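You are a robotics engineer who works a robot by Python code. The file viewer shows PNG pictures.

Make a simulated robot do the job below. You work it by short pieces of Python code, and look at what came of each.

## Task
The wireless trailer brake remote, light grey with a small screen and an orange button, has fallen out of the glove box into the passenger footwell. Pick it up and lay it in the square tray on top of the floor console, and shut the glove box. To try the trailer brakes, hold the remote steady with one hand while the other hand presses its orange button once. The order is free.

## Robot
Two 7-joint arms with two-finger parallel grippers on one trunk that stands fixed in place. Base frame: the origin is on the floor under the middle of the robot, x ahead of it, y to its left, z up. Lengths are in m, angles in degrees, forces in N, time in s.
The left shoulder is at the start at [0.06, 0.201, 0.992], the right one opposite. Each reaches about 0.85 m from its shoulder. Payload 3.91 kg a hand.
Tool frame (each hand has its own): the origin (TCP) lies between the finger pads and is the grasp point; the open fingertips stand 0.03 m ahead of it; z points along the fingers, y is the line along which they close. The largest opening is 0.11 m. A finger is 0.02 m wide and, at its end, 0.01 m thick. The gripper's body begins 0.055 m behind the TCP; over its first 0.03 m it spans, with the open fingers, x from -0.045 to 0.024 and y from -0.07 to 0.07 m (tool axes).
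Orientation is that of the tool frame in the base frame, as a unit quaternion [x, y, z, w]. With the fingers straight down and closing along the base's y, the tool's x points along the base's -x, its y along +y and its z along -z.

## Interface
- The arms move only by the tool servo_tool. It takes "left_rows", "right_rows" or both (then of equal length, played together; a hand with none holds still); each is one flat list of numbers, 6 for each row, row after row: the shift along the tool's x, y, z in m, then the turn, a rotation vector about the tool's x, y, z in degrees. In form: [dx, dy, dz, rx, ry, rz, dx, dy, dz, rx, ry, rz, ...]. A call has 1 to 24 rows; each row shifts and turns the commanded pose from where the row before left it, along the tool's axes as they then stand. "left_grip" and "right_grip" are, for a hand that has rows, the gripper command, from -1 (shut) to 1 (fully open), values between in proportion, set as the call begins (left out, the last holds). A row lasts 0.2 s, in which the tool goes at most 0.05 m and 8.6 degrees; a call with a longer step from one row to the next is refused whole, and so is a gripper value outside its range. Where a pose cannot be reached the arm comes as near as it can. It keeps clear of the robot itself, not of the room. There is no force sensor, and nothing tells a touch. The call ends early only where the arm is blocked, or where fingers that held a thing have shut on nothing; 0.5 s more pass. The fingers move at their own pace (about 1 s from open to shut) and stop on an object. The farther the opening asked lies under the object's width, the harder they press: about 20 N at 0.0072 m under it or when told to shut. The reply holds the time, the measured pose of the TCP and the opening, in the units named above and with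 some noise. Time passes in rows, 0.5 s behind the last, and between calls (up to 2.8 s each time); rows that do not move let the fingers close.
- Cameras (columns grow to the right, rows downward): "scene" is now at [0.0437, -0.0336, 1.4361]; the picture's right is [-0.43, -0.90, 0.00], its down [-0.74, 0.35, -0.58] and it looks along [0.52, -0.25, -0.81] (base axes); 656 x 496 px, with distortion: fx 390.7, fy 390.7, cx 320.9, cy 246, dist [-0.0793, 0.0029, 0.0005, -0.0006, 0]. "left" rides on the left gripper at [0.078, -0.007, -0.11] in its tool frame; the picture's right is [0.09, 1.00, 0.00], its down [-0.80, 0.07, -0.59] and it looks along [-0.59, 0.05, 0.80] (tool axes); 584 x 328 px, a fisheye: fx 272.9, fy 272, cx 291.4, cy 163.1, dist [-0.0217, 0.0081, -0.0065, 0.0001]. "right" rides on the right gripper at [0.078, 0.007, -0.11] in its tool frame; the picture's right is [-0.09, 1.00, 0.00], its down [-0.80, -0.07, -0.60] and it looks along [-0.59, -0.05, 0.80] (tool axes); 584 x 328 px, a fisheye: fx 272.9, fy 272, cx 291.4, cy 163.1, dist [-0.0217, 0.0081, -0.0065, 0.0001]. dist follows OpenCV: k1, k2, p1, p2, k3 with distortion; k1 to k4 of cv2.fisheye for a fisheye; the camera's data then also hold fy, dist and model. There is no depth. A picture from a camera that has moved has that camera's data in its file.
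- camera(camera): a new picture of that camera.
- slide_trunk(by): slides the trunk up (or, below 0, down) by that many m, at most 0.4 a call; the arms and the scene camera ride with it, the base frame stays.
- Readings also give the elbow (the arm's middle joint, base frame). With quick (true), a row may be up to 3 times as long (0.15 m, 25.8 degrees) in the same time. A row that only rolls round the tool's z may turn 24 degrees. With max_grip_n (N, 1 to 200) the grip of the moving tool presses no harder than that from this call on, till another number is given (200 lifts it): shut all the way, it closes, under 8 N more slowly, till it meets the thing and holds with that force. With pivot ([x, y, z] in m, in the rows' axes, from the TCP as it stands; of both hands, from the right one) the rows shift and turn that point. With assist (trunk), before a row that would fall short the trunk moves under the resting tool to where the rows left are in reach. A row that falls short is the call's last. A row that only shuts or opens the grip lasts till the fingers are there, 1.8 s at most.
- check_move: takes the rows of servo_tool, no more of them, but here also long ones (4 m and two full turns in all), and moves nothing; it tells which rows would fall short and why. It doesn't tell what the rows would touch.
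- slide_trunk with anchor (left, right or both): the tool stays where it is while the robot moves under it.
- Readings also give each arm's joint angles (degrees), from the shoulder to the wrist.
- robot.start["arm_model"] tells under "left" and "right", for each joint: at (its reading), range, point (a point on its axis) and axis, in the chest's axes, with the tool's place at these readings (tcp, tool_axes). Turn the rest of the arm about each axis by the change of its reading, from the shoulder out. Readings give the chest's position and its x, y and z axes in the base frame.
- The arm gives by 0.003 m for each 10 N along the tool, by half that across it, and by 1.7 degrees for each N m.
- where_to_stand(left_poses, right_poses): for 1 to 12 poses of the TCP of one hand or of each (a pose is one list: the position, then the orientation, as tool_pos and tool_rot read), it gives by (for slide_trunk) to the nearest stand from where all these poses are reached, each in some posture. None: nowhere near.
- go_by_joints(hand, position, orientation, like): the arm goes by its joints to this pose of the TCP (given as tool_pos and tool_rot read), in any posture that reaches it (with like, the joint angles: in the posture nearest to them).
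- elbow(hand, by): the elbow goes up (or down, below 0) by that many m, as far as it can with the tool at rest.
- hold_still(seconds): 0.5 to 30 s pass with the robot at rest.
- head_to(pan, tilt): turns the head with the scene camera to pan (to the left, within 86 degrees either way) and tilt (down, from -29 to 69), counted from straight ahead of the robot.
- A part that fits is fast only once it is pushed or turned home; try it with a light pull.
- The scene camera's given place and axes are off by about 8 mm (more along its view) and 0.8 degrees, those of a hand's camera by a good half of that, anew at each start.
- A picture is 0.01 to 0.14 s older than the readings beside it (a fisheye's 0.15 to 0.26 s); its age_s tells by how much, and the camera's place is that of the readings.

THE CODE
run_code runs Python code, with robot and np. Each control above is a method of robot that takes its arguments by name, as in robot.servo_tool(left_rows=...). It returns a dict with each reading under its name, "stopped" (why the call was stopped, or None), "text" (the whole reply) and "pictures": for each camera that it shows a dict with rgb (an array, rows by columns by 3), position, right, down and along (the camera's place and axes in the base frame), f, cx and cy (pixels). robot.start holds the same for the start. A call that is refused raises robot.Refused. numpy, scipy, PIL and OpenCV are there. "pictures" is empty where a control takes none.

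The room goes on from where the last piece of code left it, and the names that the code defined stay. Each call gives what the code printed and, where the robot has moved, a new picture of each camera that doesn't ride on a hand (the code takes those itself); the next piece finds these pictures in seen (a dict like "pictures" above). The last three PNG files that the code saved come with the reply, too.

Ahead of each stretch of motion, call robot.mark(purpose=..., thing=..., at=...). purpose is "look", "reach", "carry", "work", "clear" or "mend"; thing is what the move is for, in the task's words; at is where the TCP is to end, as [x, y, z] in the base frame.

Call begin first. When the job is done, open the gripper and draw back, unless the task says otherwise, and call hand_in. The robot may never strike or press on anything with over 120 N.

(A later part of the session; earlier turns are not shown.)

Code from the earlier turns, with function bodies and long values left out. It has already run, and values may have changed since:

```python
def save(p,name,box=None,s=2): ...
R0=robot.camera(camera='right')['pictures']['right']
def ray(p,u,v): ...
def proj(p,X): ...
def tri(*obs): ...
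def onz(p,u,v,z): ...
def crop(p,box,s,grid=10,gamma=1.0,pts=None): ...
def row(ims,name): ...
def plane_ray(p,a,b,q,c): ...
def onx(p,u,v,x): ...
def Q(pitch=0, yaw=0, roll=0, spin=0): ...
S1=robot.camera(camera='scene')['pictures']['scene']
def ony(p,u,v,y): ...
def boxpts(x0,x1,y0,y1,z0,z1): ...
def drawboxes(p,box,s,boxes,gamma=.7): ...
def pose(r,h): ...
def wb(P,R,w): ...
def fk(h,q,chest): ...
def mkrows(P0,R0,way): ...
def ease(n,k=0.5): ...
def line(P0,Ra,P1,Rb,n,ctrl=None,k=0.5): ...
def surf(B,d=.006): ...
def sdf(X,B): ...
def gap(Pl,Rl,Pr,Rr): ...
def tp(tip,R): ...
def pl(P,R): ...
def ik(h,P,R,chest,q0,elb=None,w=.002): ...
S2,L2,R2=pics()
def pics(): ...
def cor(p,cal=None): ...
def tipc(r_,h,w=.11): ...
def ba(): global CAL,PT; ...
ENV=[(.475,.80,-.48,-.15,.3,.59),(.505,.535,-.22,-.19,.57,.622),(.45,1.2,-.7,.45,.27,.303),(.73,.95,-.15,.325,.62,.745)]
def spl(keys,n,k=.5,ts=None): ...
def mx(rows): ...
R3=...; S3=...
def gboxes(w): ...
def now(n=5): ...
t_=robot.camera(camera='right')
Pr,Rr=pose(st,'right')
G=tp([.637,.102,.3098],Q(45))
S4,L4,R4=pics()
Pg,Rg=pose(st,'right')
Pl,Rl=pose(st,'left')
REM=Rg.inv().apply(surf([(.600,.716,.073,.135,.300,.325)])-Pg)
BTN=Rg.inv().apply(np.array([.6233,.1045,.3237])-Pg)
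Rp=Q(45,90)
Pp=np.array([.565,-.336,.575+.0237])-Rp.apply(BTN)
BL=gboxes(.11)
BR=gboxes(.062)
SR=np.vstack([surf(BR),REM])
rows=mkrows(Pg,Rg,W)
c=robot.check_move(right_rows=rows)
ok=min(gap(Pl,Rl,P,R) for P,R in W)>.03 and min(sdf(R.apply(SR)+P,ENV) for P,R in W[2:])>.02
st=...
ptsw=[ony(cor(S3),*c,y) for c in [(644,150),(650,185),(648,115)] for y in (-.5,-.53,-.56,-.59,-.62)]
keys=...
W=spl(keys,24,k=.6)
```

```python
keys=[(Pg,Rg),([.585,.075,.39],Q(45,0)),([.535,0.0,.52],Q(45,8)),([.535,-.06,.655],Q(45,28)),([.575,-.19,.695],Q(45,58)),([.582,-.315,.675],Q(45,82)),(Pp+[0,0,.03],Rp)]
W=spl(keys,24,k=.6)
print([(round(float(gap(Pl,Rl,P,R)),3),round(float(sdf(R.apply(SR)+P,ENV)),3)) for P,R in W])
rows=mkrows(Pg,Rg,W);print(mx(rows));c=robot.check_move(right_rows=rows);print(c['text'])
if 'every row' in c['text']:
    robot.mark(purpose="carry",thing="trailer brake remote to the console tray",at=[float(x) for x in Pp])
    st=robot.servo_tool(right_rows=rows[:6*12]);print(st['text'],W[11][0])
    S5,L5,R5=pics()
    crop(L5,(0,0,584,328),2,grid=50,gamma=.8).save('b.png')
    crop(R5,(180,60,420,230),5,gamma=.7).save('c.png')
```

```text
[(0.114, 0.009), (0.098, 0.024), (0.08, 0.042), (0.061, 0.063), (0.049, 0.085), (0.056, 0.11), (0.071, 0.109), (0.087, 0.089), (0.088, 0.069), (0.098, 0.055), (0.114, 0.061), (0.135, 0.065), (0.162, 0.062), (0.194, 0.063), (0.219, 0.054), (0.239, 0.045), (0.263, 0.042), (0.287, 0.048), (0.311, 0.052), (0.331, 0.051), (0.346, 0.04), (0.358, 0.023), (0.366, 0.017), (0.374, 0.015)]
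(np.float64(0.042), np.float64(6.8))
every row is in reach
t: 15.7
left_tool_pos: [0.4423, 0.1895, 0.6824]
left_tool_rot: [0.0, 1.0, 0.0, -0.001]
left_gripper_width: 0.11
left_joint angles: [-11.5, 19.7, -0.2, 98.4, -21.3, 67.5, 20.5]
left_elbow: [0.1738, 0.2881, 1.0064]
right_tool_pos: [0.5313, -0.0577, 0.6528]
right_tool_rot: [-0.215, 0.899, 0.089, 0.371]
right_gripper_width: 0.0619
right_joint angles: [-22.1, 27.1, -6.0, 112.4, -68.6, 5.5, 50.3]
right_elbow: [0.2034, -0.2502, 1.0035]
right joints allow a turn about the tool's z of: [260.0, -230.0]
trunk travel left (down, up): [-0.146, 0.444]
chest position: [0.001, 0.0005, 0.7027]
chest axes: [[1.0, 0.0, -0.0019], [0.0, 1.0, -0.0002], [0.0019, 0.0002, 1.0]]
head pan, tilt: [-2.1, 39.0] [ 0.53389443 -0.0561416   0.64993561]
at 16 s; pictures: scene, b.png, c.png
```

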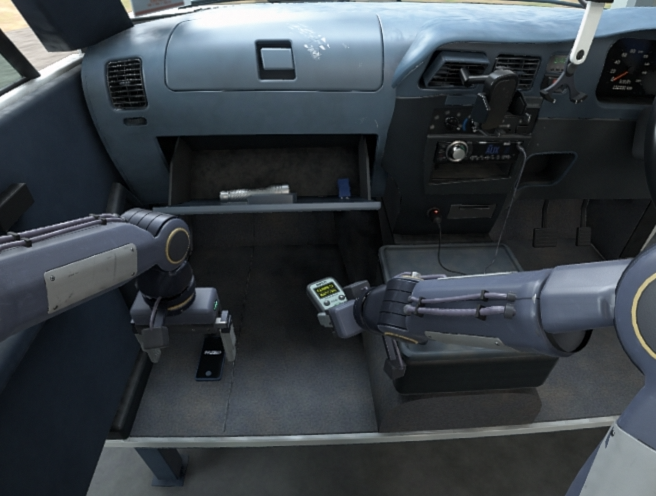

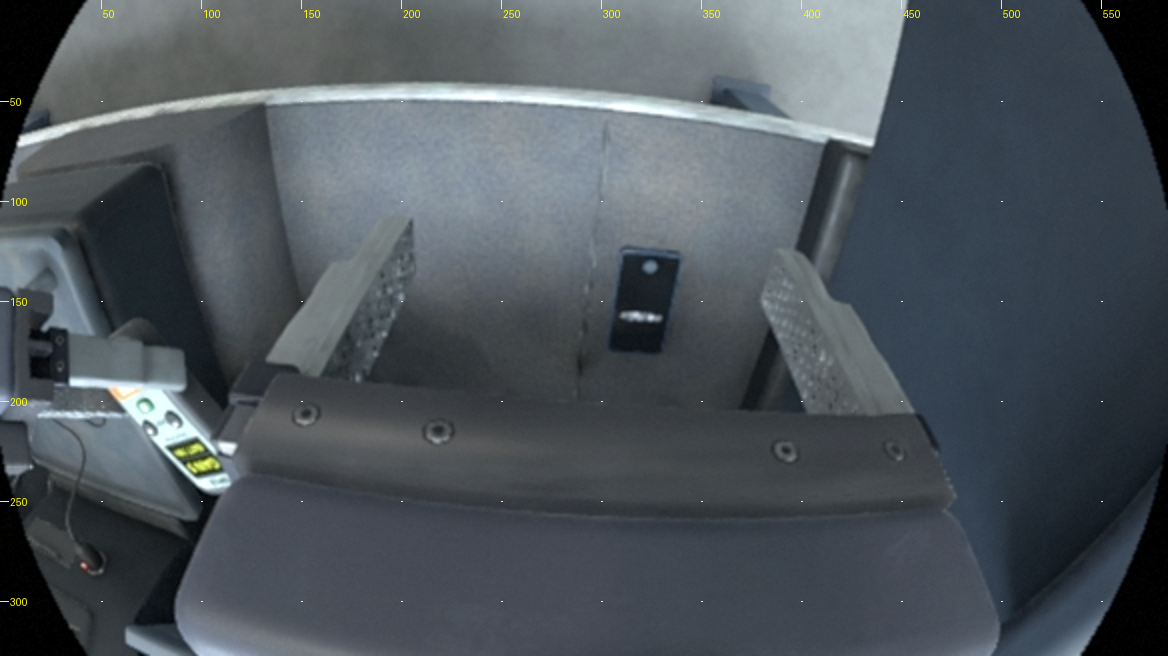

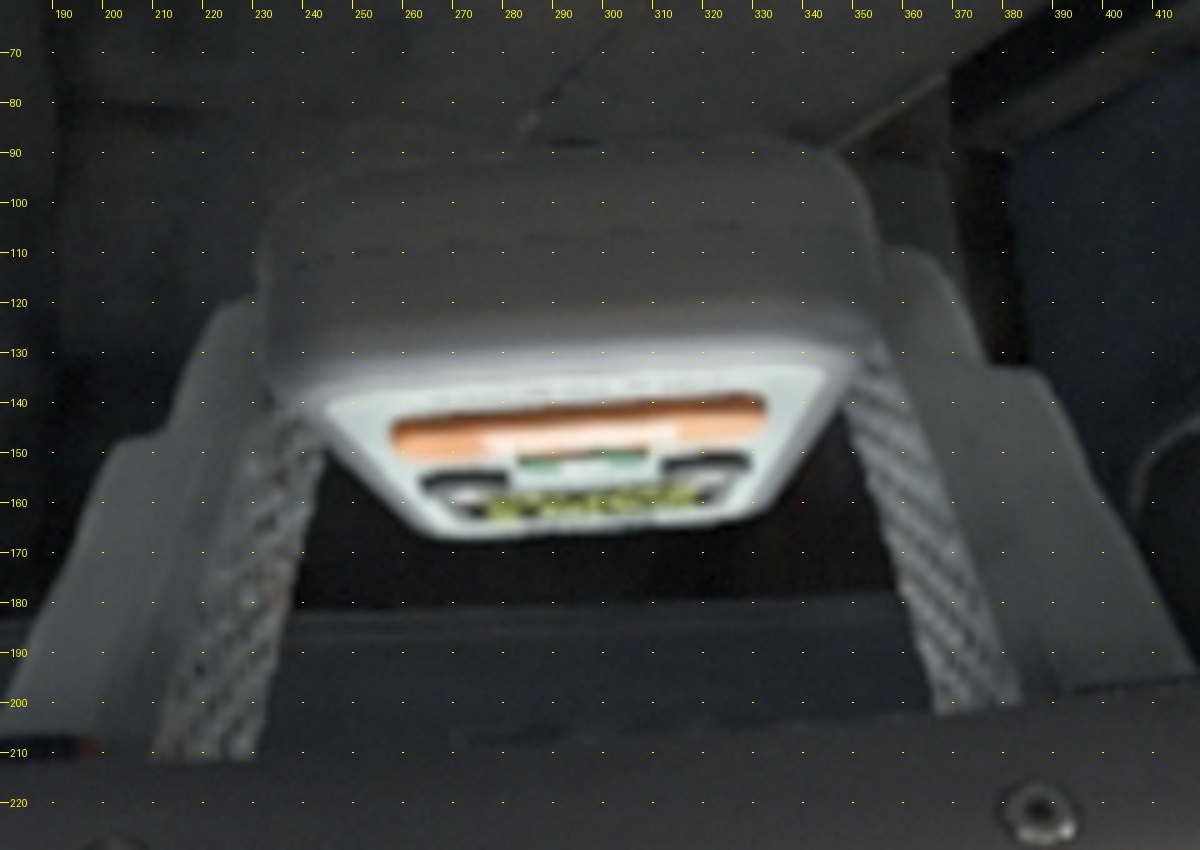

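```python
Pr,Rr=pose(st,'right');Pl,Rl=pose(st,'left')
n=14
WR=spl([(Pr,Rr),([.575,-.19,.695],Q(45,58)),([.582,-.315,.675],Q(45,82)),(Pp+[0,0,.02],Rp)],n,k=.6)
RL=Q(38,-75)
WL=line(Pl,Rl,[.535,-.14,.725],RL,n,ctrl=[.48,.06,.73],k=.6)
BL=gboxes(.05);SL=surf(BL)
print([(round(float(gap(*a,*b)),3),round(float(sdf(b[1].apply(SR)+b[0],ENV)),3),round(float(sdf(a[1].apply(SL)+a[0],ENV)),3)) for a,b in zip(WL,WR)])
rr=mkrows(Pr,Rr,WR);lr=mkrows(Pl,Rl,WL);print(mx(rr),mx(lr));c=robot.check_move(right_rows=rr,left_rows=lr);print(c['text'])
if 'every row' in c['text'] and min(gap(*a,*b) for a,b in zip(WL,WR))>.04:
    robot.mark(purpose="carry",thing="trailer brake remote to the console tray",at=[float(x) for x in Pp])
    st=robot.servo_tool(right_rows=rr,left_rows=lr,left_grip=-1);print(st['text'],WR[-1][0])
    S6,L6,R6=pics()
    crop(L6,(0,0,584,328),2,grid=50,gamma=.8).save('b.png')
    crop(R6,(0,0,584,328),2,grid=50,gamma=.8).save('c.png')
```

```text
[(0.149, 0.059, 0.24), (0.152, 0.053, 0.237), (0.156, 0.051, 0.232), (0.161, 0.053, 0.228), (0.169, 0.048, 0.223), (0.165, 0.043, 0.207), (0.157, 0.043, 0.184), (0.15, 0.049, 0.163), (0.142, 0.054, 0.145), (0.132, 0.05, 0.13), (0.122, 0.036, 0.113), (0.114, 0.02, 0.098), (0.112, 0.018, 0.086), (0.114, 0.005, 0.079)]
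(np.float64(0.035), np.float64(6.3)) (np.float64(0.033), np.float64(7.7))
every row is in reach
t: 19.7
left_tool_pos: [0.534, -0.1411, 0.7281]
left_tool_rot: [0.576, 0.75, -0.199, 0.257]
left_gripper_width: 0.0
left_joint angles: [-15.9, 47.3, 28.1, 72.2, -15.3, 47.4, -35.3]
left_elbow: [0.3005, 0.2142, 0.944]
right_tool_pos: [0.5712, -0.3427, 0.6249]
right_tool_rot: [0.654, -0.652, -0.273, -0.271]
right_gripper_width: 0.062
right_joint angles: [49.3, 64.2, 70.7, 50.4, -33.2, 93.7, -91.4]
right_elbow: [0.2581, -0.4702, 0.761]
left joints allow a turn about the tool's z of: [160.0, -240.0]
right joints allow a turn about the tool's z of: [290.0, -90.0]
trunk travel left (down, up): [-0.146, 0.444]
chest position: [0.0004, -0.0009, 0.7021]
chest axes: [[1.0, 0.0, -0.0025], [0.0, 1.0, 0.0013], [0.0025, -0.0013, 1.0]]
head pan, tilt: [-2.1, 39.0] [ 0.56570791 -0.34149341  0.62680379]
at 20 s; pictures: scene, b.png, c.png
```

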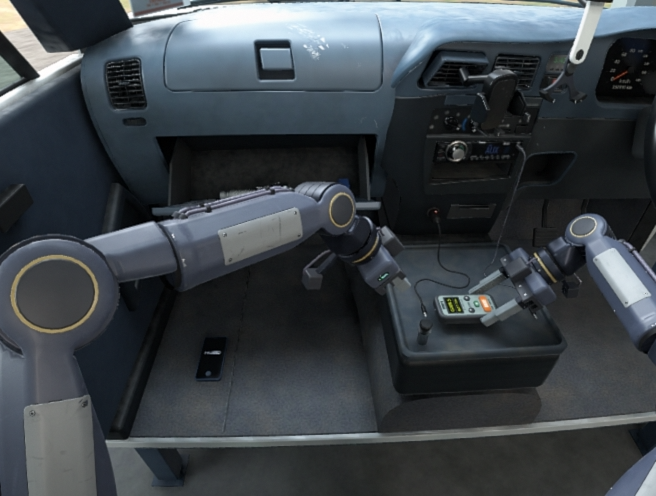

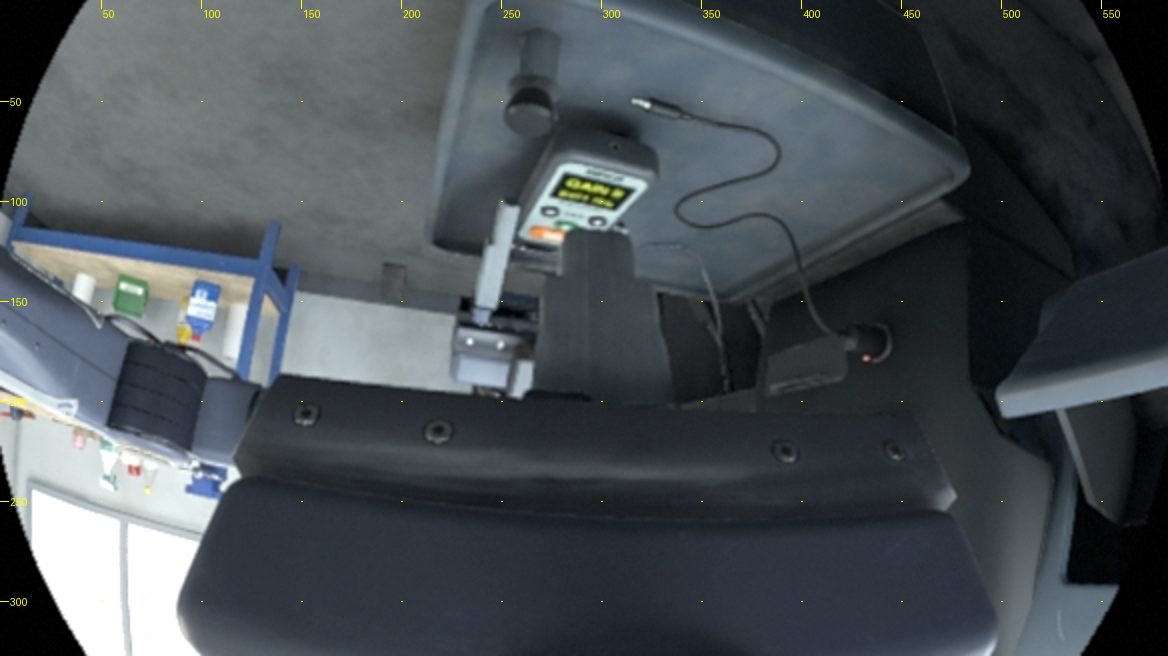

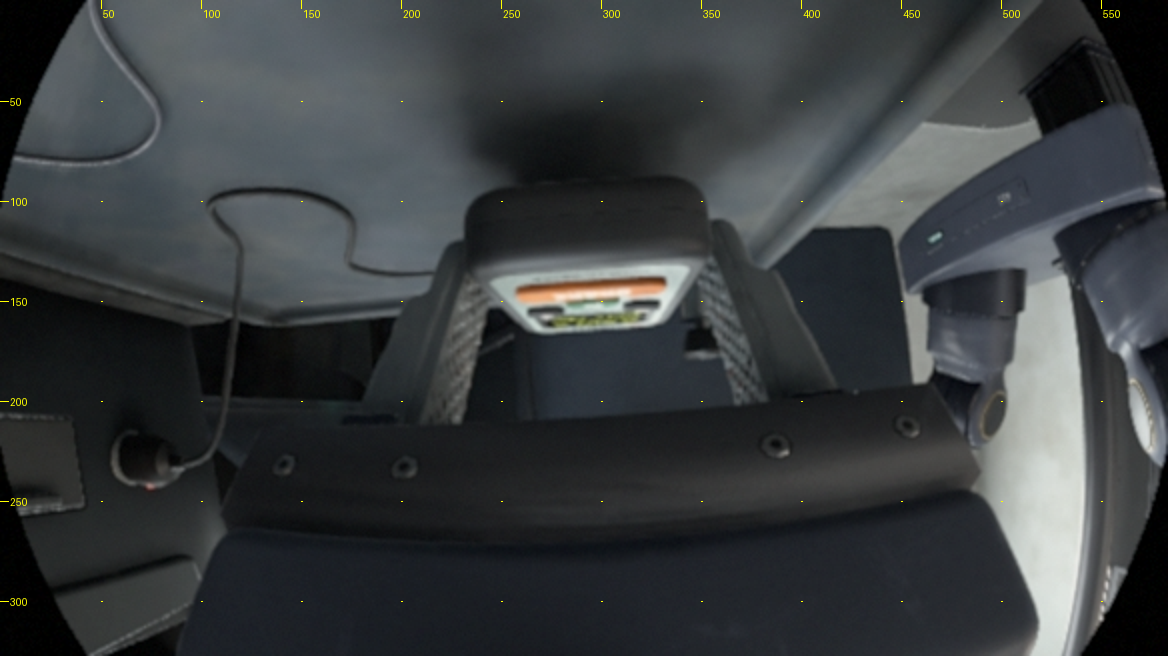

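```python
cab=[(415,287),(418,281),(425,278.8),(435,281.5),(447,285.6),(459,287.8),(466,286),(469.3,280),(466,275),(458,272.5),(448,270),(441,265),(438.3,258),(484,272),(488,280),(497,283.5),(493,262)]
pts=[onz(cor(S3),*c,z) for c in cab for z in (.577,)]
crop(cor(R6),(0,30,240,170),6,gamma=.7,pts=pts).save('a.png')
crop(cor(L6),(230,10,410,140),7,gamma=.7,pts=pts+[PT['plug'],PT['knob']]).save('b.png')
print(proj(cor(R6),[onz(cor(S3),469.3,280,z) for z in (.575,.577,.579)]))
Pr,Rr=pose(st,'right');Pl,Rl=pose(st,'left')
crop(cor(S6),(400,260,540,350),9,gamma=.8,pts=[Pr+Rr.apply(BTN)]+tipc(st,'right',.062)).save('c.png')
```

```text
[[122.1947883   95.14511448]
 [125.26291976  98.05280686]
 [128.34910476 101.07188925]]
at 20 s; pictures: a.png, b.png, c.png
```

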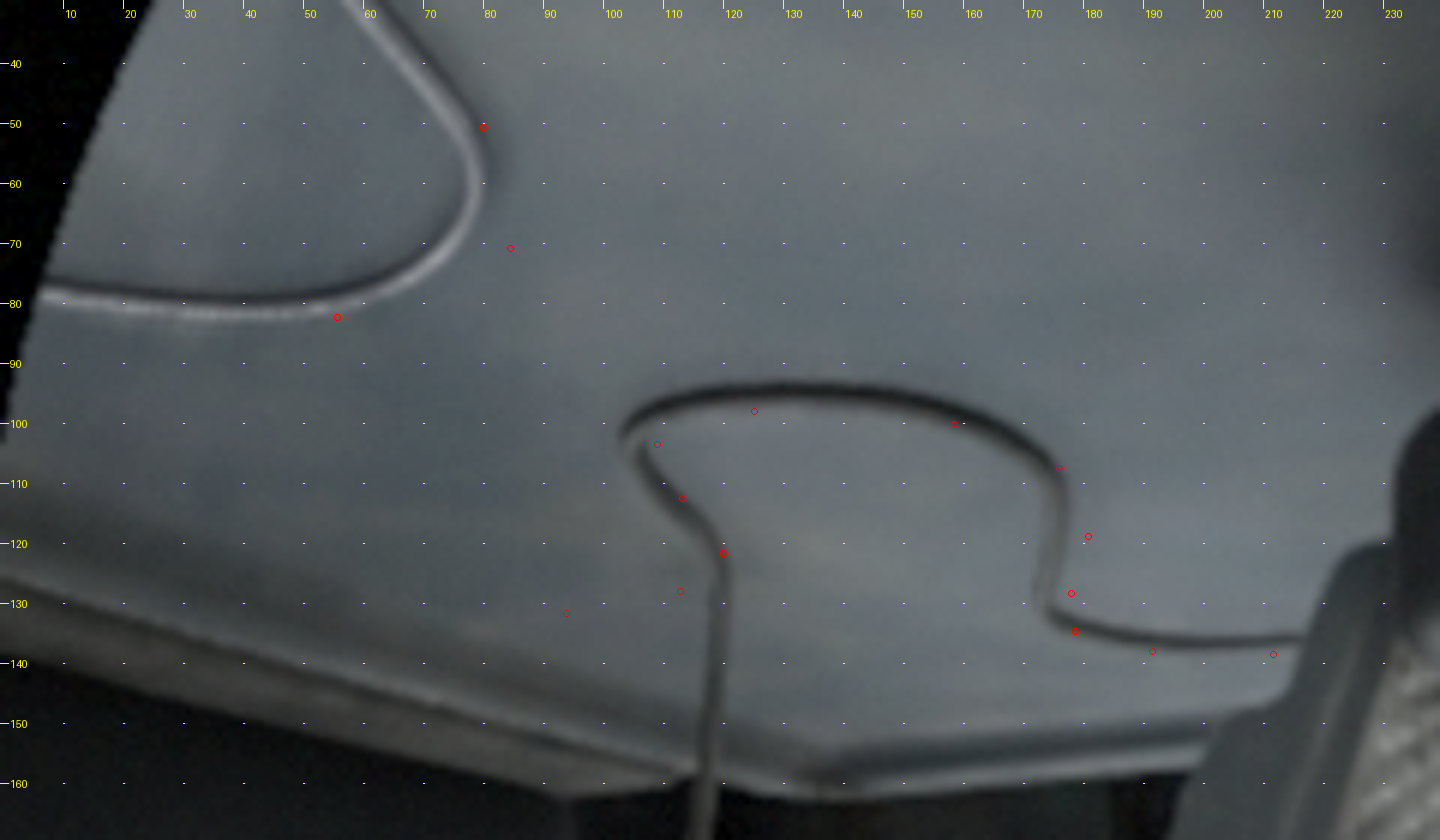

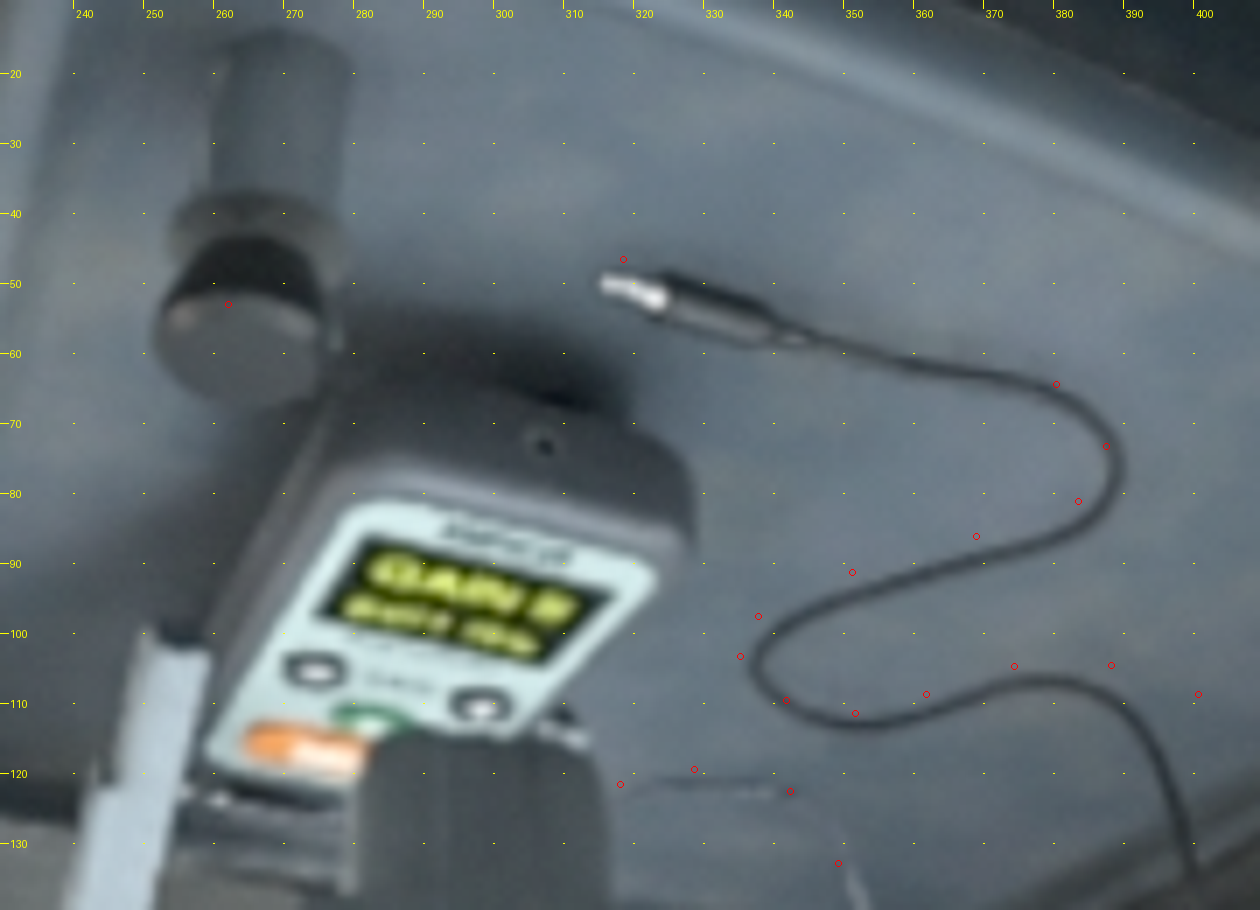

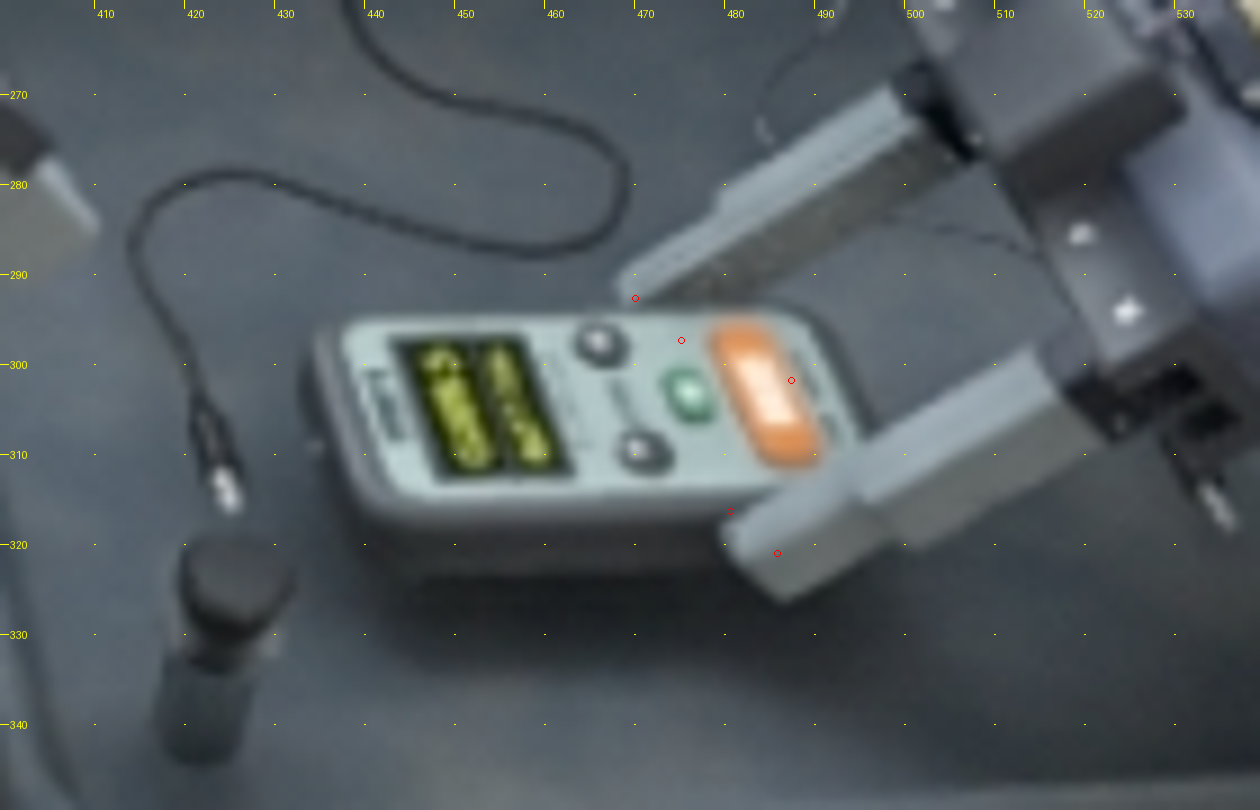

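```python
print('orange',tri((cor(S6),484.3,303),(cor(L6),277.5,117.2)),'near btn',tri((cor(S6),470.8,309.6),(cor(L6),274.6,105.3)),'far btn',tri((cor(S6),466.2,297.6),(cor(L6),298,110.6)),Pr+Rr.apply(BTN))
n=9
WR=line(Pr,Rr,Pr+[0,0,-.0205],Rr,4,k=.8);WR+= [WR[-1]]*(n-4)
btn=WR[-1][0]+Rr.apply(BTN)
edge=btn+np.array([-.003,.016,.028])
PLg=edge-RL.apply([.01,0,.03])
WL=line(Pl,Rl,PLg,RL,n,ctrl=[.555,-.25,.71],k=.8)
BL=gboxes(0);SL=surf(BL)
print([(round(float(gap(*a,*b)),3),round(float(sdf(a[1].apply(SL)+a[0],ENV)),3)) for a,b in zip(WL,WR)])
rr=mkrows(Pr,Rr,WR);lr=mkrows(Pl,Rl,WL);print(mx(rr),mx(lr));c=robot.check_move(right_rows=rr,left_rows=lr);print(c['text'])
fin=(btn-[0,0,.004]-RL.apply([.01,0,.03]),RL)
print('with press',robot.check_move(right_rows=rr+[0]*6,left_rows=mkrows(Pl,Rl,WL+[fin]))['text'],sdf(RL.apply(SL)+fin[0],ENV[1:]))
if 'every row' in c['text']:
    robot.mark(purpose="carry",thing="trailer brake remote down into the console tray, left fingers coming to its orange button",at=[float(x) for x in WR[-1][0]])
    st=robot.servo_tool(right_rows=rr,left_rows=lr);print(st['text'],PLg)
    S7,L7,R7=pics()
    crop(S7,(400,240,540,350),8,gamma=.8).save('a.png')
    crop(L7,(180,0,420,170),5,gamma=.8).save('b.png')
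    crop(R7,(180,60,420,230),5,gamma=.7).save('c.png')
```

```text
orange (array([ 0.5704, -0.3312,  0.6161]), [0.0016, 0.0016]) near btn (array([ 0.5572, -0.3004,  0.615 ]), [0.0025, 0.0025]) far btn (array([ 0.5873, -0.3006,  0.6159]), [0.0022, 0.0022]) [ 0.57045936 -0.33717717  0.61681917]
[(0.114, 0.079), (0.104, 0.07), (0.091, 0.064), (0.079, 0.058), (0.067, 0.062), (0.049, 0.062), (0.038, 0.05), (0.031, 0.04), (0.025, 0.034)]
(np.float64(0.007), np.float64(0.0)) (np.float64(0.029), np.float64(0.0))
every row is in reach
with press every row is in reach 0.017621999700617508
t: 22.1
left_tool_pos: [0.567, -0.3087, 0.6555]
left_tool_rot: [0.576, 0.751, -0.197, 0.257]
left_gripper_width: 0.0
left_joint angles: [-34.1, 77.4, 23.4, 33.7, -18.5, 52.9, -31.8]
left_elbow: [0.3366, 0.0504, 0.8345]
right_tool_pos: [0.5692, -0.3418, 0.6073]
right_tool_rot: [0.653, -0.652, -0.272, -0.273]
right_gripper_width: 0.0621
right_joint angles: [50.7, 66.2, 72.1, 52.0, -35.3, 92.2, -91.4]
right_elbow: [0.2563, -0.4735, 0.7495]
left joints allow a turn about the tool's z of: [150.0, -220.0]
right joints allow a turn about the tool's z of: [290.0, -90.0]
trunk travel left (down, up): [-0.146, 0.444]
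chest position: [0.0018, -0.0003, 0.7032]
chest axes: [[1.0, 0.0, -0.0024], [0.0, 1.0, 0.0018], [0.0024, -0.0018, 1.0]]
head pan, tilt: [-2.1, 39.0] [ 0.56471854 -0.31094827  0.65411611]
at 22 s; pictures: scene, a.png, b.png, c.png
```

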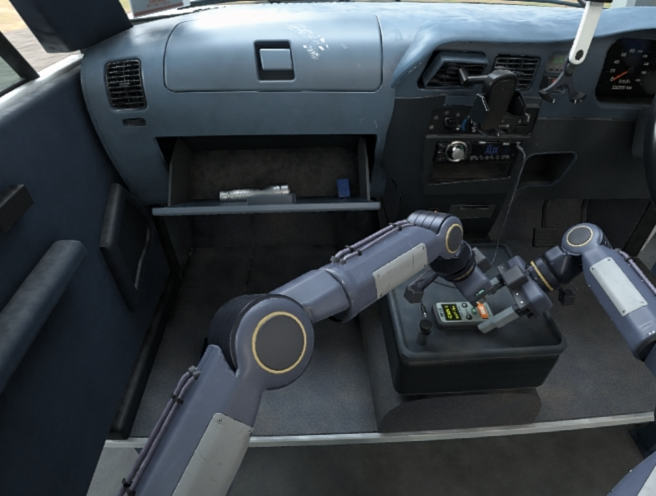

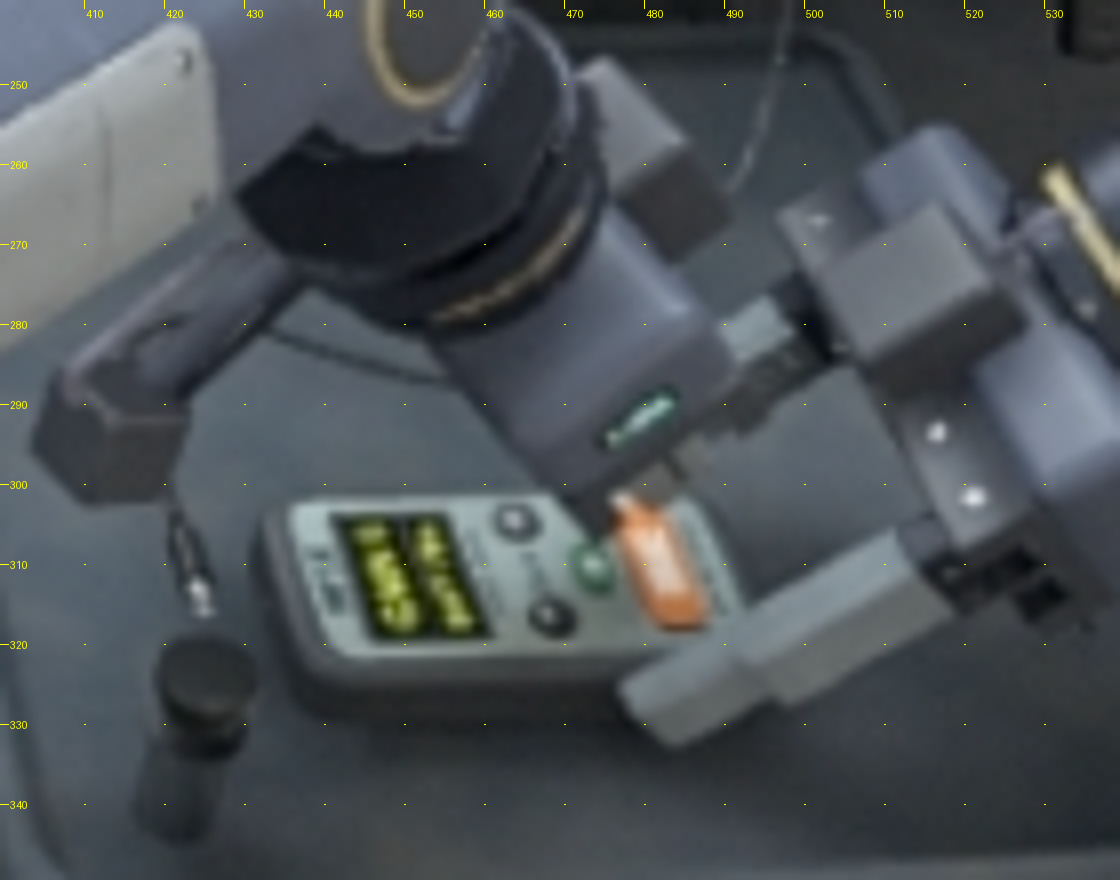

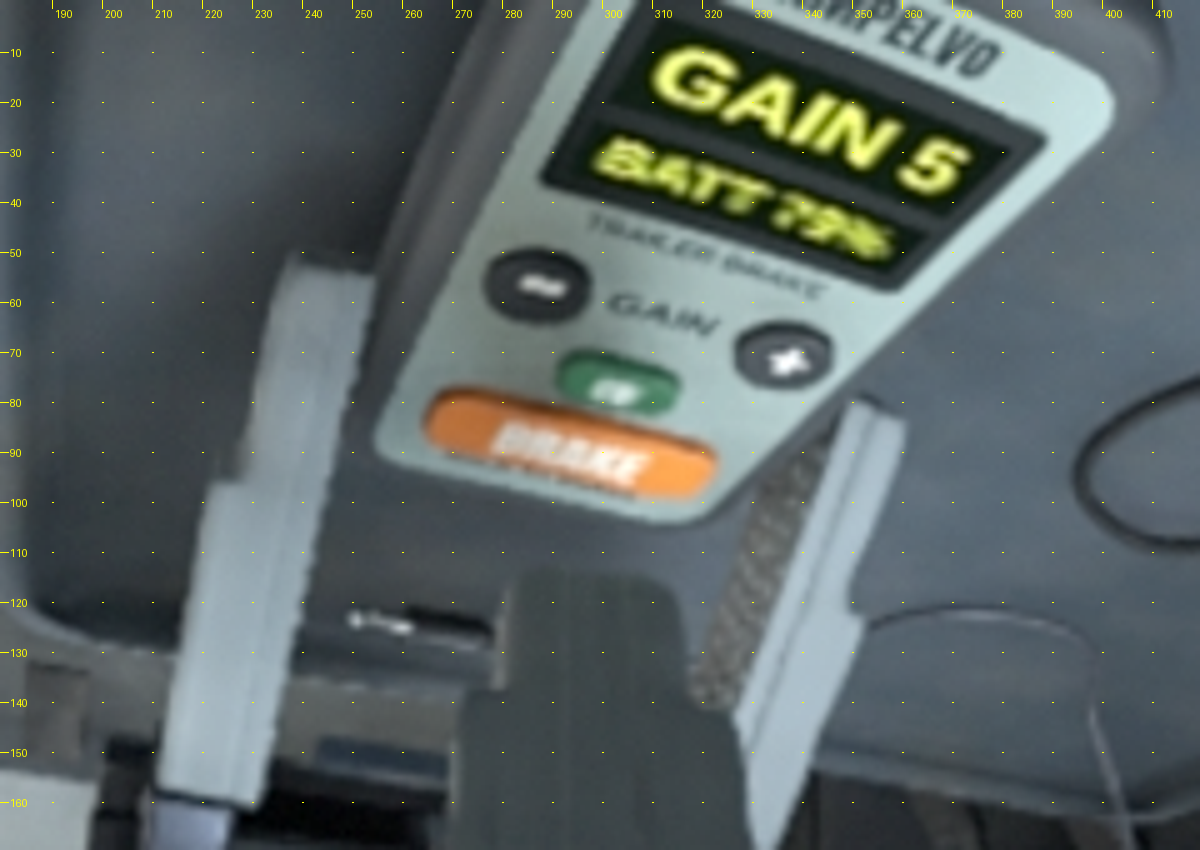

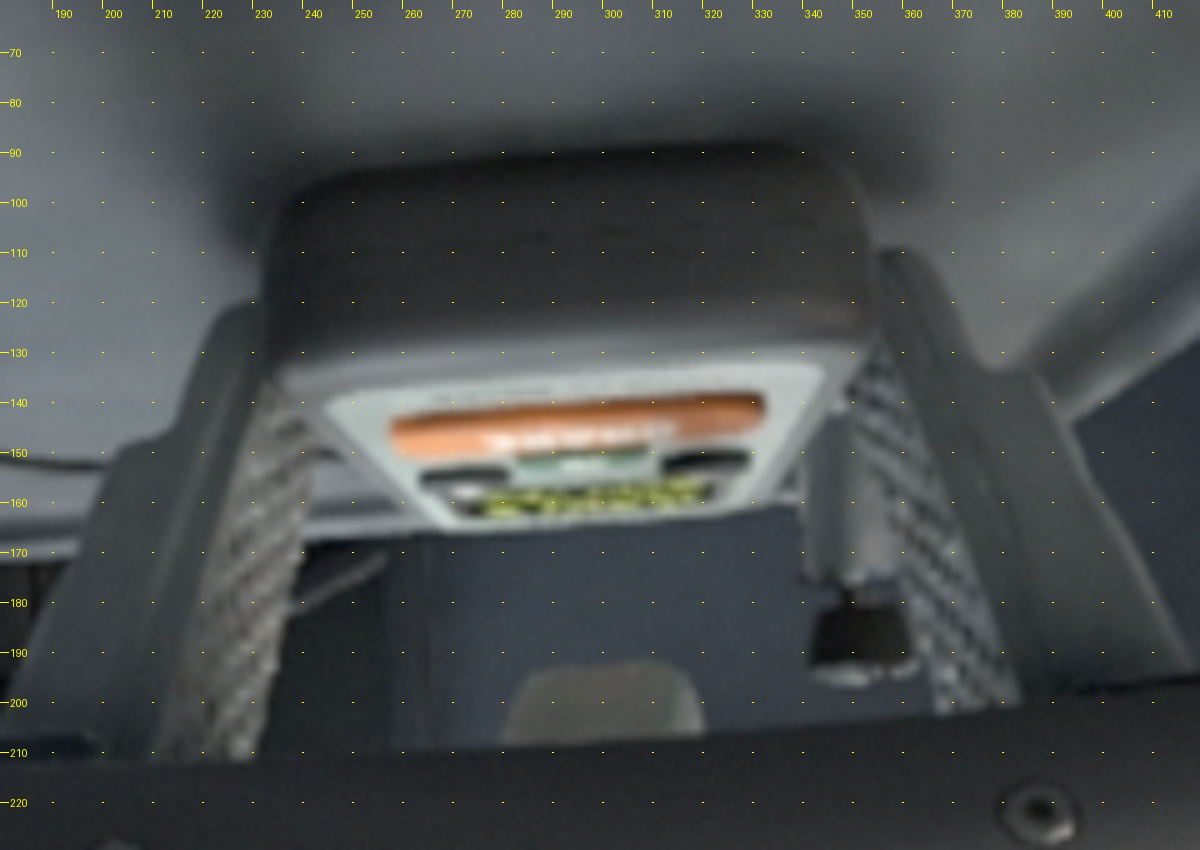

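```python
Pr,Rr=pose(st,'right');Pl,Rl=pose(st,'left')
E=Pl+Rl.apply([.01,0,.03]);print('edge',E,'btn by right arm',Pr+Rr.apply(BTN))
print('edge proj L',proj(cor(L7),E),'R',proj(cor(R7),E),'btn proj R',proj(cor(R7),Pr+Rr.apply(BTN)))
F={'orange':((481.7,310.2),(293.7,89.8),(295.7,146.7)),'green':((473.4,310.1),(302.6,77.7),(296.5,152.3)),'minus':((468.2,316.4),(287.8,56.7),(321,154)),'plus':((463.8,304.7),(336.8,71.7),(273,157.7))}
for k,(s,l,r_) in F.items(): print(k,tri((cor(S7),*s),(cor(L7),*l),(cor(R7),*r_)),tri((cor(L7),*l),(cor(R7),*r_)))
# screen size from the floor views
z=PT['screen'][2]
sc=[onz(cor(R3),*c,z) for c in [(274,111),(321,107),(320,117),(279,120.3)]];print(sc)
sc2=[onz(cor(S6),*c,.616) for c in [(442.7,296.8),(457.7,296.6),(463.5,312.6),(448.3,312.9)]];print(sc2,onz(cor(S6),484.3,303,.617))
for zz in (.596,.598,.600,.602):
    a={k:onz(cor(L7),*v[1],zz+.0012) for k,v in F.items()}
    s=[onz(cor(L7),*c,zz) for c in [(287,35.7),(358.5,58.7),(389.3,27)]]
    print(zz,a['orange'],'pm',np.linalg.norm(a['plus']-a['minus']).round(4),'u',np.linalg.norm((a['plus']+a['minus'])/2-a['orange']).round(4),'scr w',np.linalg.norm(s[0]-s[1]).round(4),'h',np.linalg.norm(s[2]-s[1]).round(4),s)
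    f=[onz(cor(L7),*c,zz-.0055) for c in [(254.5,54.5),(349.5,79.5)]];print('   finger gap',np.linalg.norm(f[0]-f[1]).round(4),f)
print(tipc(st,'right',.062))
```

```text
edge [ 0.56972052 -0.31881338  0.6256618 ] btn by right arm [ 0.56850281 -0.33626009  0.599227  ]
edge proj L [[294.02081073 113.85934732]] R [[297.84556618 200.15913375]] btn proj R [[295.60829373 148.05927811]]
orange (array([ 0.5697, -0.3315,  0.5983]), [0.0028, 0.0041, 0.0014]) (array([ 0.5708, -0.3342,  0.5991]), [0.0026, 0.0026])
green (array([ 0.57  , -0.3149,  0.5986]), [0.0025, 0.0039, 0.0016]) (array([ 0.571 , -0.3177,  0.5992]), [0.0025, 0.0025])
minus (array([ 0.5552, -0.3   ,  0.5978]), [0.0024, 0.0039, 0.0018]) (array([ 0.5562, -0.3027,  0.5983]), [0.0025, 0.0025])
plus (array([ 0.5856, -0.3002,  0.5984]), [0.0026, 0.0041, 0.0015]) (array([ 0.5865, -0.3017,  0.5992]), [0.0027, 0.0027])
[array([0.6688, 0.0815, 0.3229]), array([0.6678, 0.1225, 0.3229]), array([0.697 , 0.1229, 0.3229]), array([0.6977, 0.083 , 0.3229])]
[array([ 0.5885, -0.2537,  0.616 ]), array([ 0.5876, -0.2834,  0.616 ]), array([ 0.5464, -0.2821,  0.616 ]), array([ 0.5471, -0.2531,  0.616 ])] [ 0.5674 -0.3297  0.617 ]
0.596 [ 0.5746 -0.3386  0.5972] pm 0.0319 u 0.0333 scr w 0.0434 h 0.0311 [array([ 0.5534, -0.2885,  0.596 ]), array([ 0.5968, -0.2897,  0.596 ]), array([ 0.5966, -0.2586,  0.596 ])]
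   finger gap 0.0657 [array([ 0.5417, -0.3181,  0.5905]), array([ 0.6074, -0.3188,  0.5905])]
0.598 [ 0.5736 -0.3354  0.5992] pm 0.0313 u 0.0326 scr w 0.0425 h 0.0305 [array([ 0.5529, -0.2864,  0.598 ]), array([ 0.5954, -0.2875,  0.598 ]), array([ 0.5952, -0.257 ,  0.598 ])]
   finger gap 0.0643 [array([ 0.5415, -0.3156,  0.5925]), array([ 0.6058, -0.3162,  0.5925])]
0.6 [ 0.5726 -0.3322  0.6012] pm 0.0305 u 0.0319 scr w 0.0416 h 0.0299 [array([ 0.5524, -0.2843,  0.6   ]), array([ 0.594 , -0.2854,  0.6   ]), array([ 0.5938, -0.2555,  0.6   ])]
   finger gap 0.0631 [array([ 0.5412, -0.313 ,  0.5945]), array([ 0.6043, -0.3136,  0.5945])]
0.602 [ 0.5717 -0.3291  0.6032] pm 0.0299 u 0.0313 scr w 0.0408 h 0.0292 [array([ 0.5518, -0.2821,  0.602 ]), array([ 0.5926, -0.2832,  0.602 ]), array([ 0.5924, -0.254 ,  0.602 ])]
   finger gap 0.0619 [array([ 0.5409, -0.3104,  0.5965]), array([ 0.6028, -0.311 ,  0.5965])]
[array([ 0.60024124, -0.32747003,  0.57915584]), array([ 0.60020424, -0.3134104 ,  0.59337995]), array([ 0.53824136, -0.32751715,  0.57904114]), array([ 0.53820436, -0.31345752,  0.59326525])]
at 22 s; pictures: none, as the robot has not moved
```

```python
d=[(.0002,-.006,-.006),(.0004,-.0125,-.013),(.0005,-.0145,-.019),(.0005,-.0145,-.0235),(.0005,-.0145,-.027)]
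lr=mkrows(Pl,Rl,[(Pl+np.array(x),Rl) for x in d]);c=robot.check_move(left_rows=lr);print(c['text'])
if 'every row' in c['text']:
    robot.mark(purpose="work",thing="orange button of the trailer brake remote",at=[float(x) for x in Pl+d[-1]])
    st=robot.servo_tool(left_rows=lr);print(st['text'],Pl+d[-1])
    S8,L8,R8=pics()
    crop(S8,(400,240,540,350),8,gamma=.8).save('a.png')
    crop(L8,(180,0,420,170),5,gamma=.8).save('b.png')
    crop(R8,(180,60,420,230),5,gamma=.7).save('c.png')
```

```text
every row is in reach
t: 23.3
left_tool_pos: [0.5696, -0.3266, 0.6285]
left_tool_rot: [0.576, 0.75, -0.198, 0.259]
left_gripper_width: 0.0
left_joint angles: [-35.3, 82.2, 23.2, 29.4, -18.5, 52.0, -32.5]
left_elbow: [0.3336, 0.0352, 0.8153]
right_tool_pos: [0.5692, -0.3418, 0.6073]
right_tool_rot: [0.653, -0.652, -0.272, -0.273]
right_gripper_width: 0.0621
right_joint angles: [50.7, 66.2, 72.1, 52.0, -35.3, 92.2, -91.5]
right_elbow: [0.2563, -0.4735, 0.7495]
left joints allow a turn about the tool's z of: [140.0, -210.0]
trunk travel left (down, up): [-0.146, 0.444]
chest position: [0.0017, -0.0002, 0.7032]
chest axes: [[1.0, 0.0001, -0.0023], [-0.0001, 1.0, 0.0017], [0.0023, -0.0017, 1.0]]
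head pan, tilt: [-2.1, 39.0] [ 0.5675 -0.3232  0.6285]
at 23 s; pictures: scene, a.png, b.png, c.png
```

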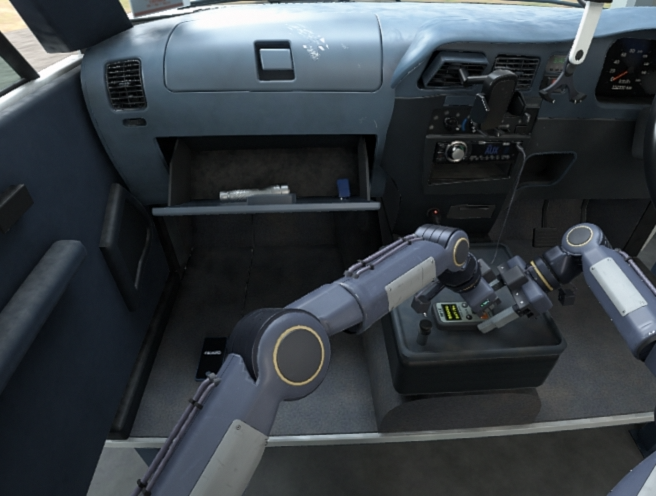

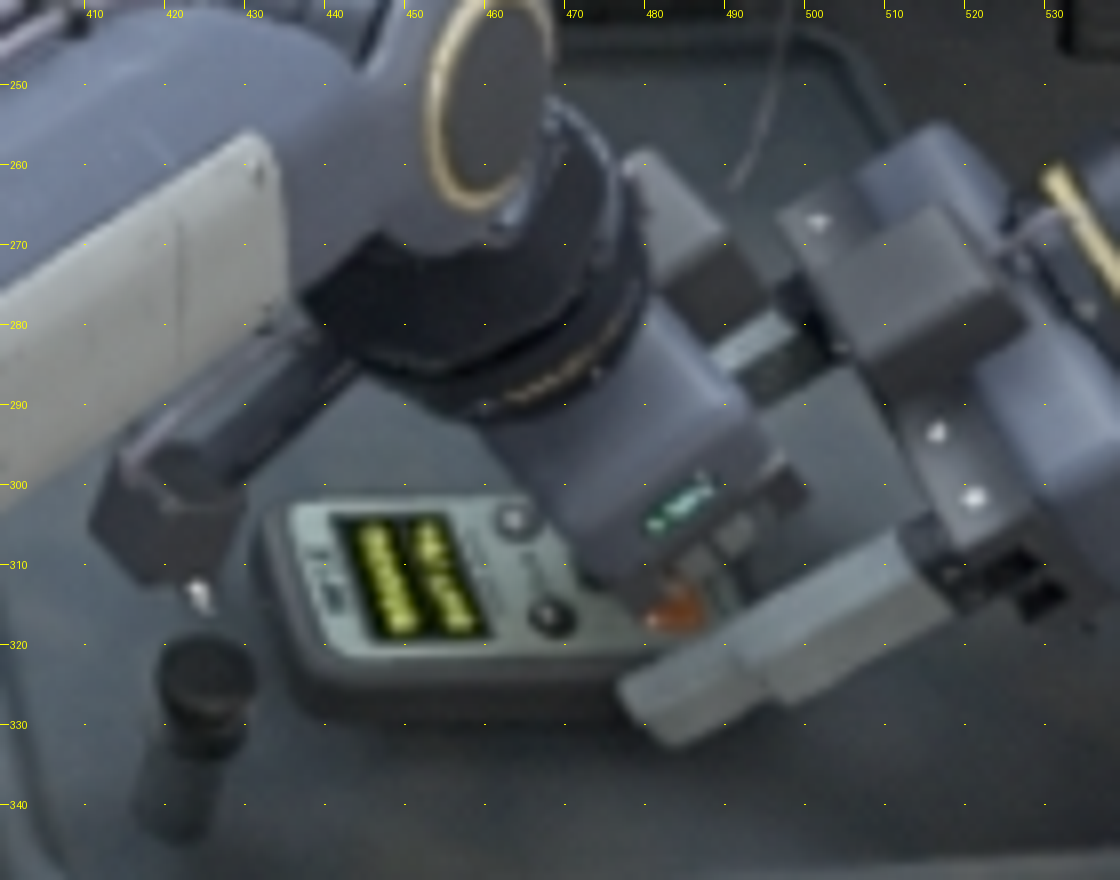

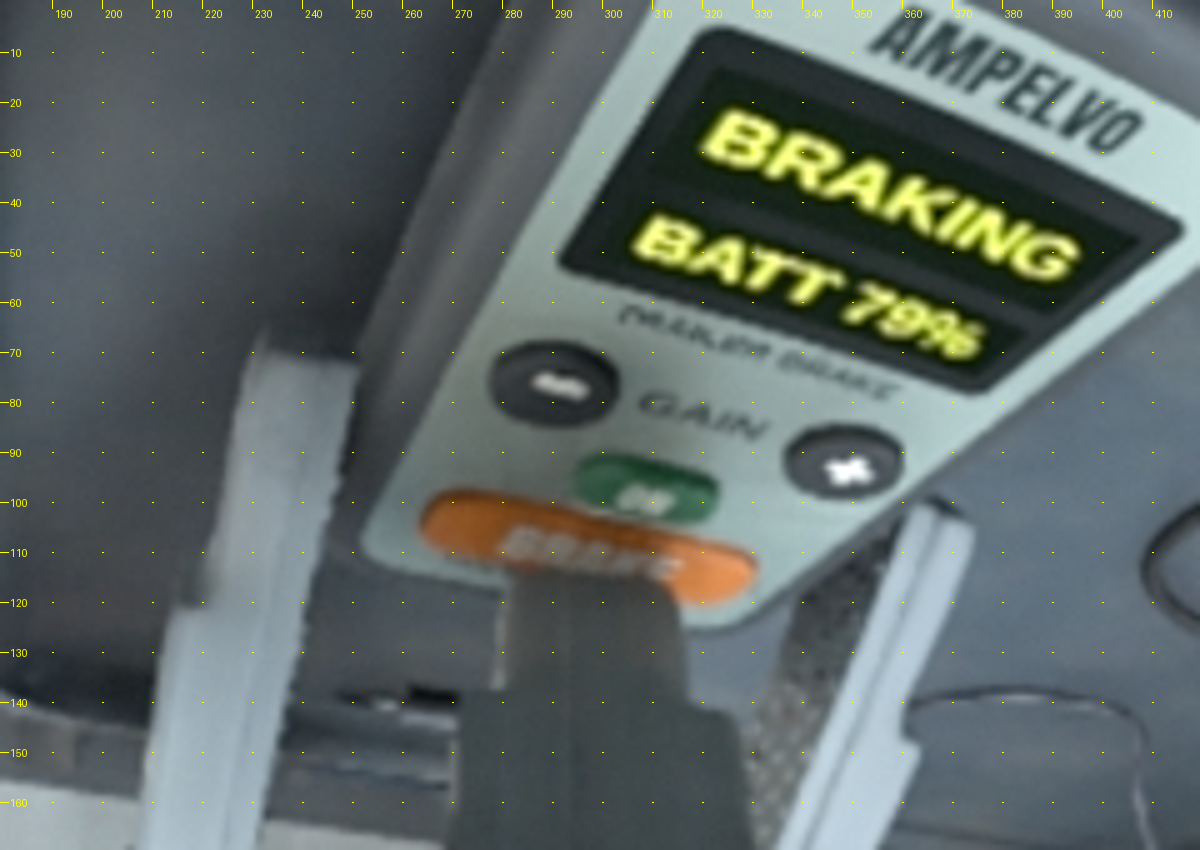

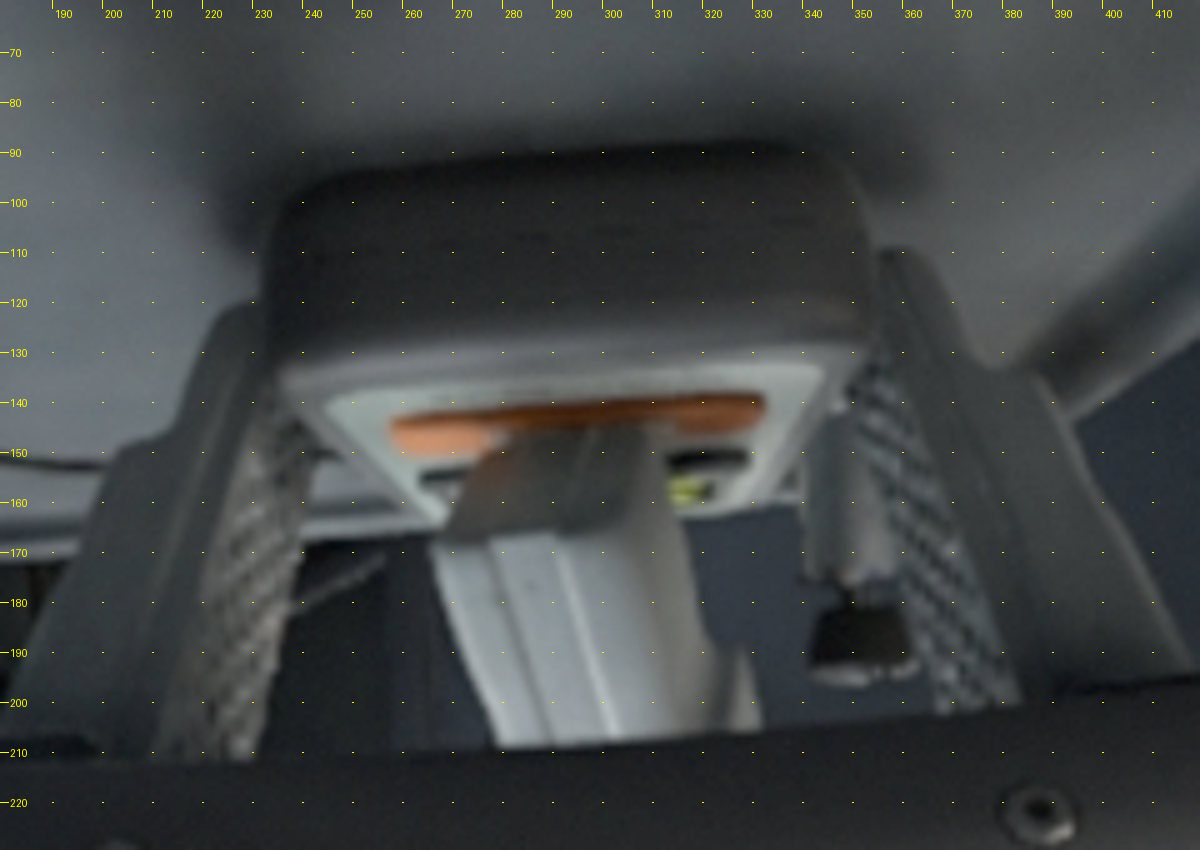

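```python
crop(L6,(470,100,584,290),7,gamma=.55).save('a.png')
crop(S7,(135,120,400,240),6,gamma=.5).save('b.png')
row([crop(R5,(0,100,260,300),4,gamma=.5),crop(L2,(30,270,130,328),6,gamma=.5)],'c.png')
print('left edge of opening',[ony(cor(S2),*c,.315) for c in [(156,136.3),(162,154),(168,171)]])
print('right edge',[ony(cor(S2),*c,-.1426) for c in [(377,134.2),(373.5,165)]])
print('lid side L6',[ony(cor(L6),*c,-.142) for c in [(499,193),(503,207),(584,125)]],cor(L6)['position'])
print('lid inner bottom line',tri((cor(S2),322,196),(cor(S1),320,282)))
print('lighter',tri((cor(S2),342.5,178),(cor(S1),340,266.5)))
```

```text
left edge of opening [array([0.8355, 0.315 , 0.8527]), array([0.842 , 0.315 , 0.8097]), array([0.8497, 0.315 , 0.7649])]
right edge [array([ 0.8471, -0.1426,  0.8402]), array([ 0.8595, -0.1426,  0.7621])]
lid side L6 [array([ 0.7378, -0.142 ,  0.7299]), array([ 0.7451, -0.142 ,  0.7429]), array([ 1.7707, -0.142 ,  0.3853])] [ 0.49302536 -0.01599234  0.76787368]
lid inner bottom line (array([ 0.884 , -0.0236,  0.6687]), [0.0036, 0.0036])
lighter (array([ 0.9139, -0.0788,  0.7003]), [0.0003, 0.0003])
at 23 s; pictures: a.png, b.png, c.png
```

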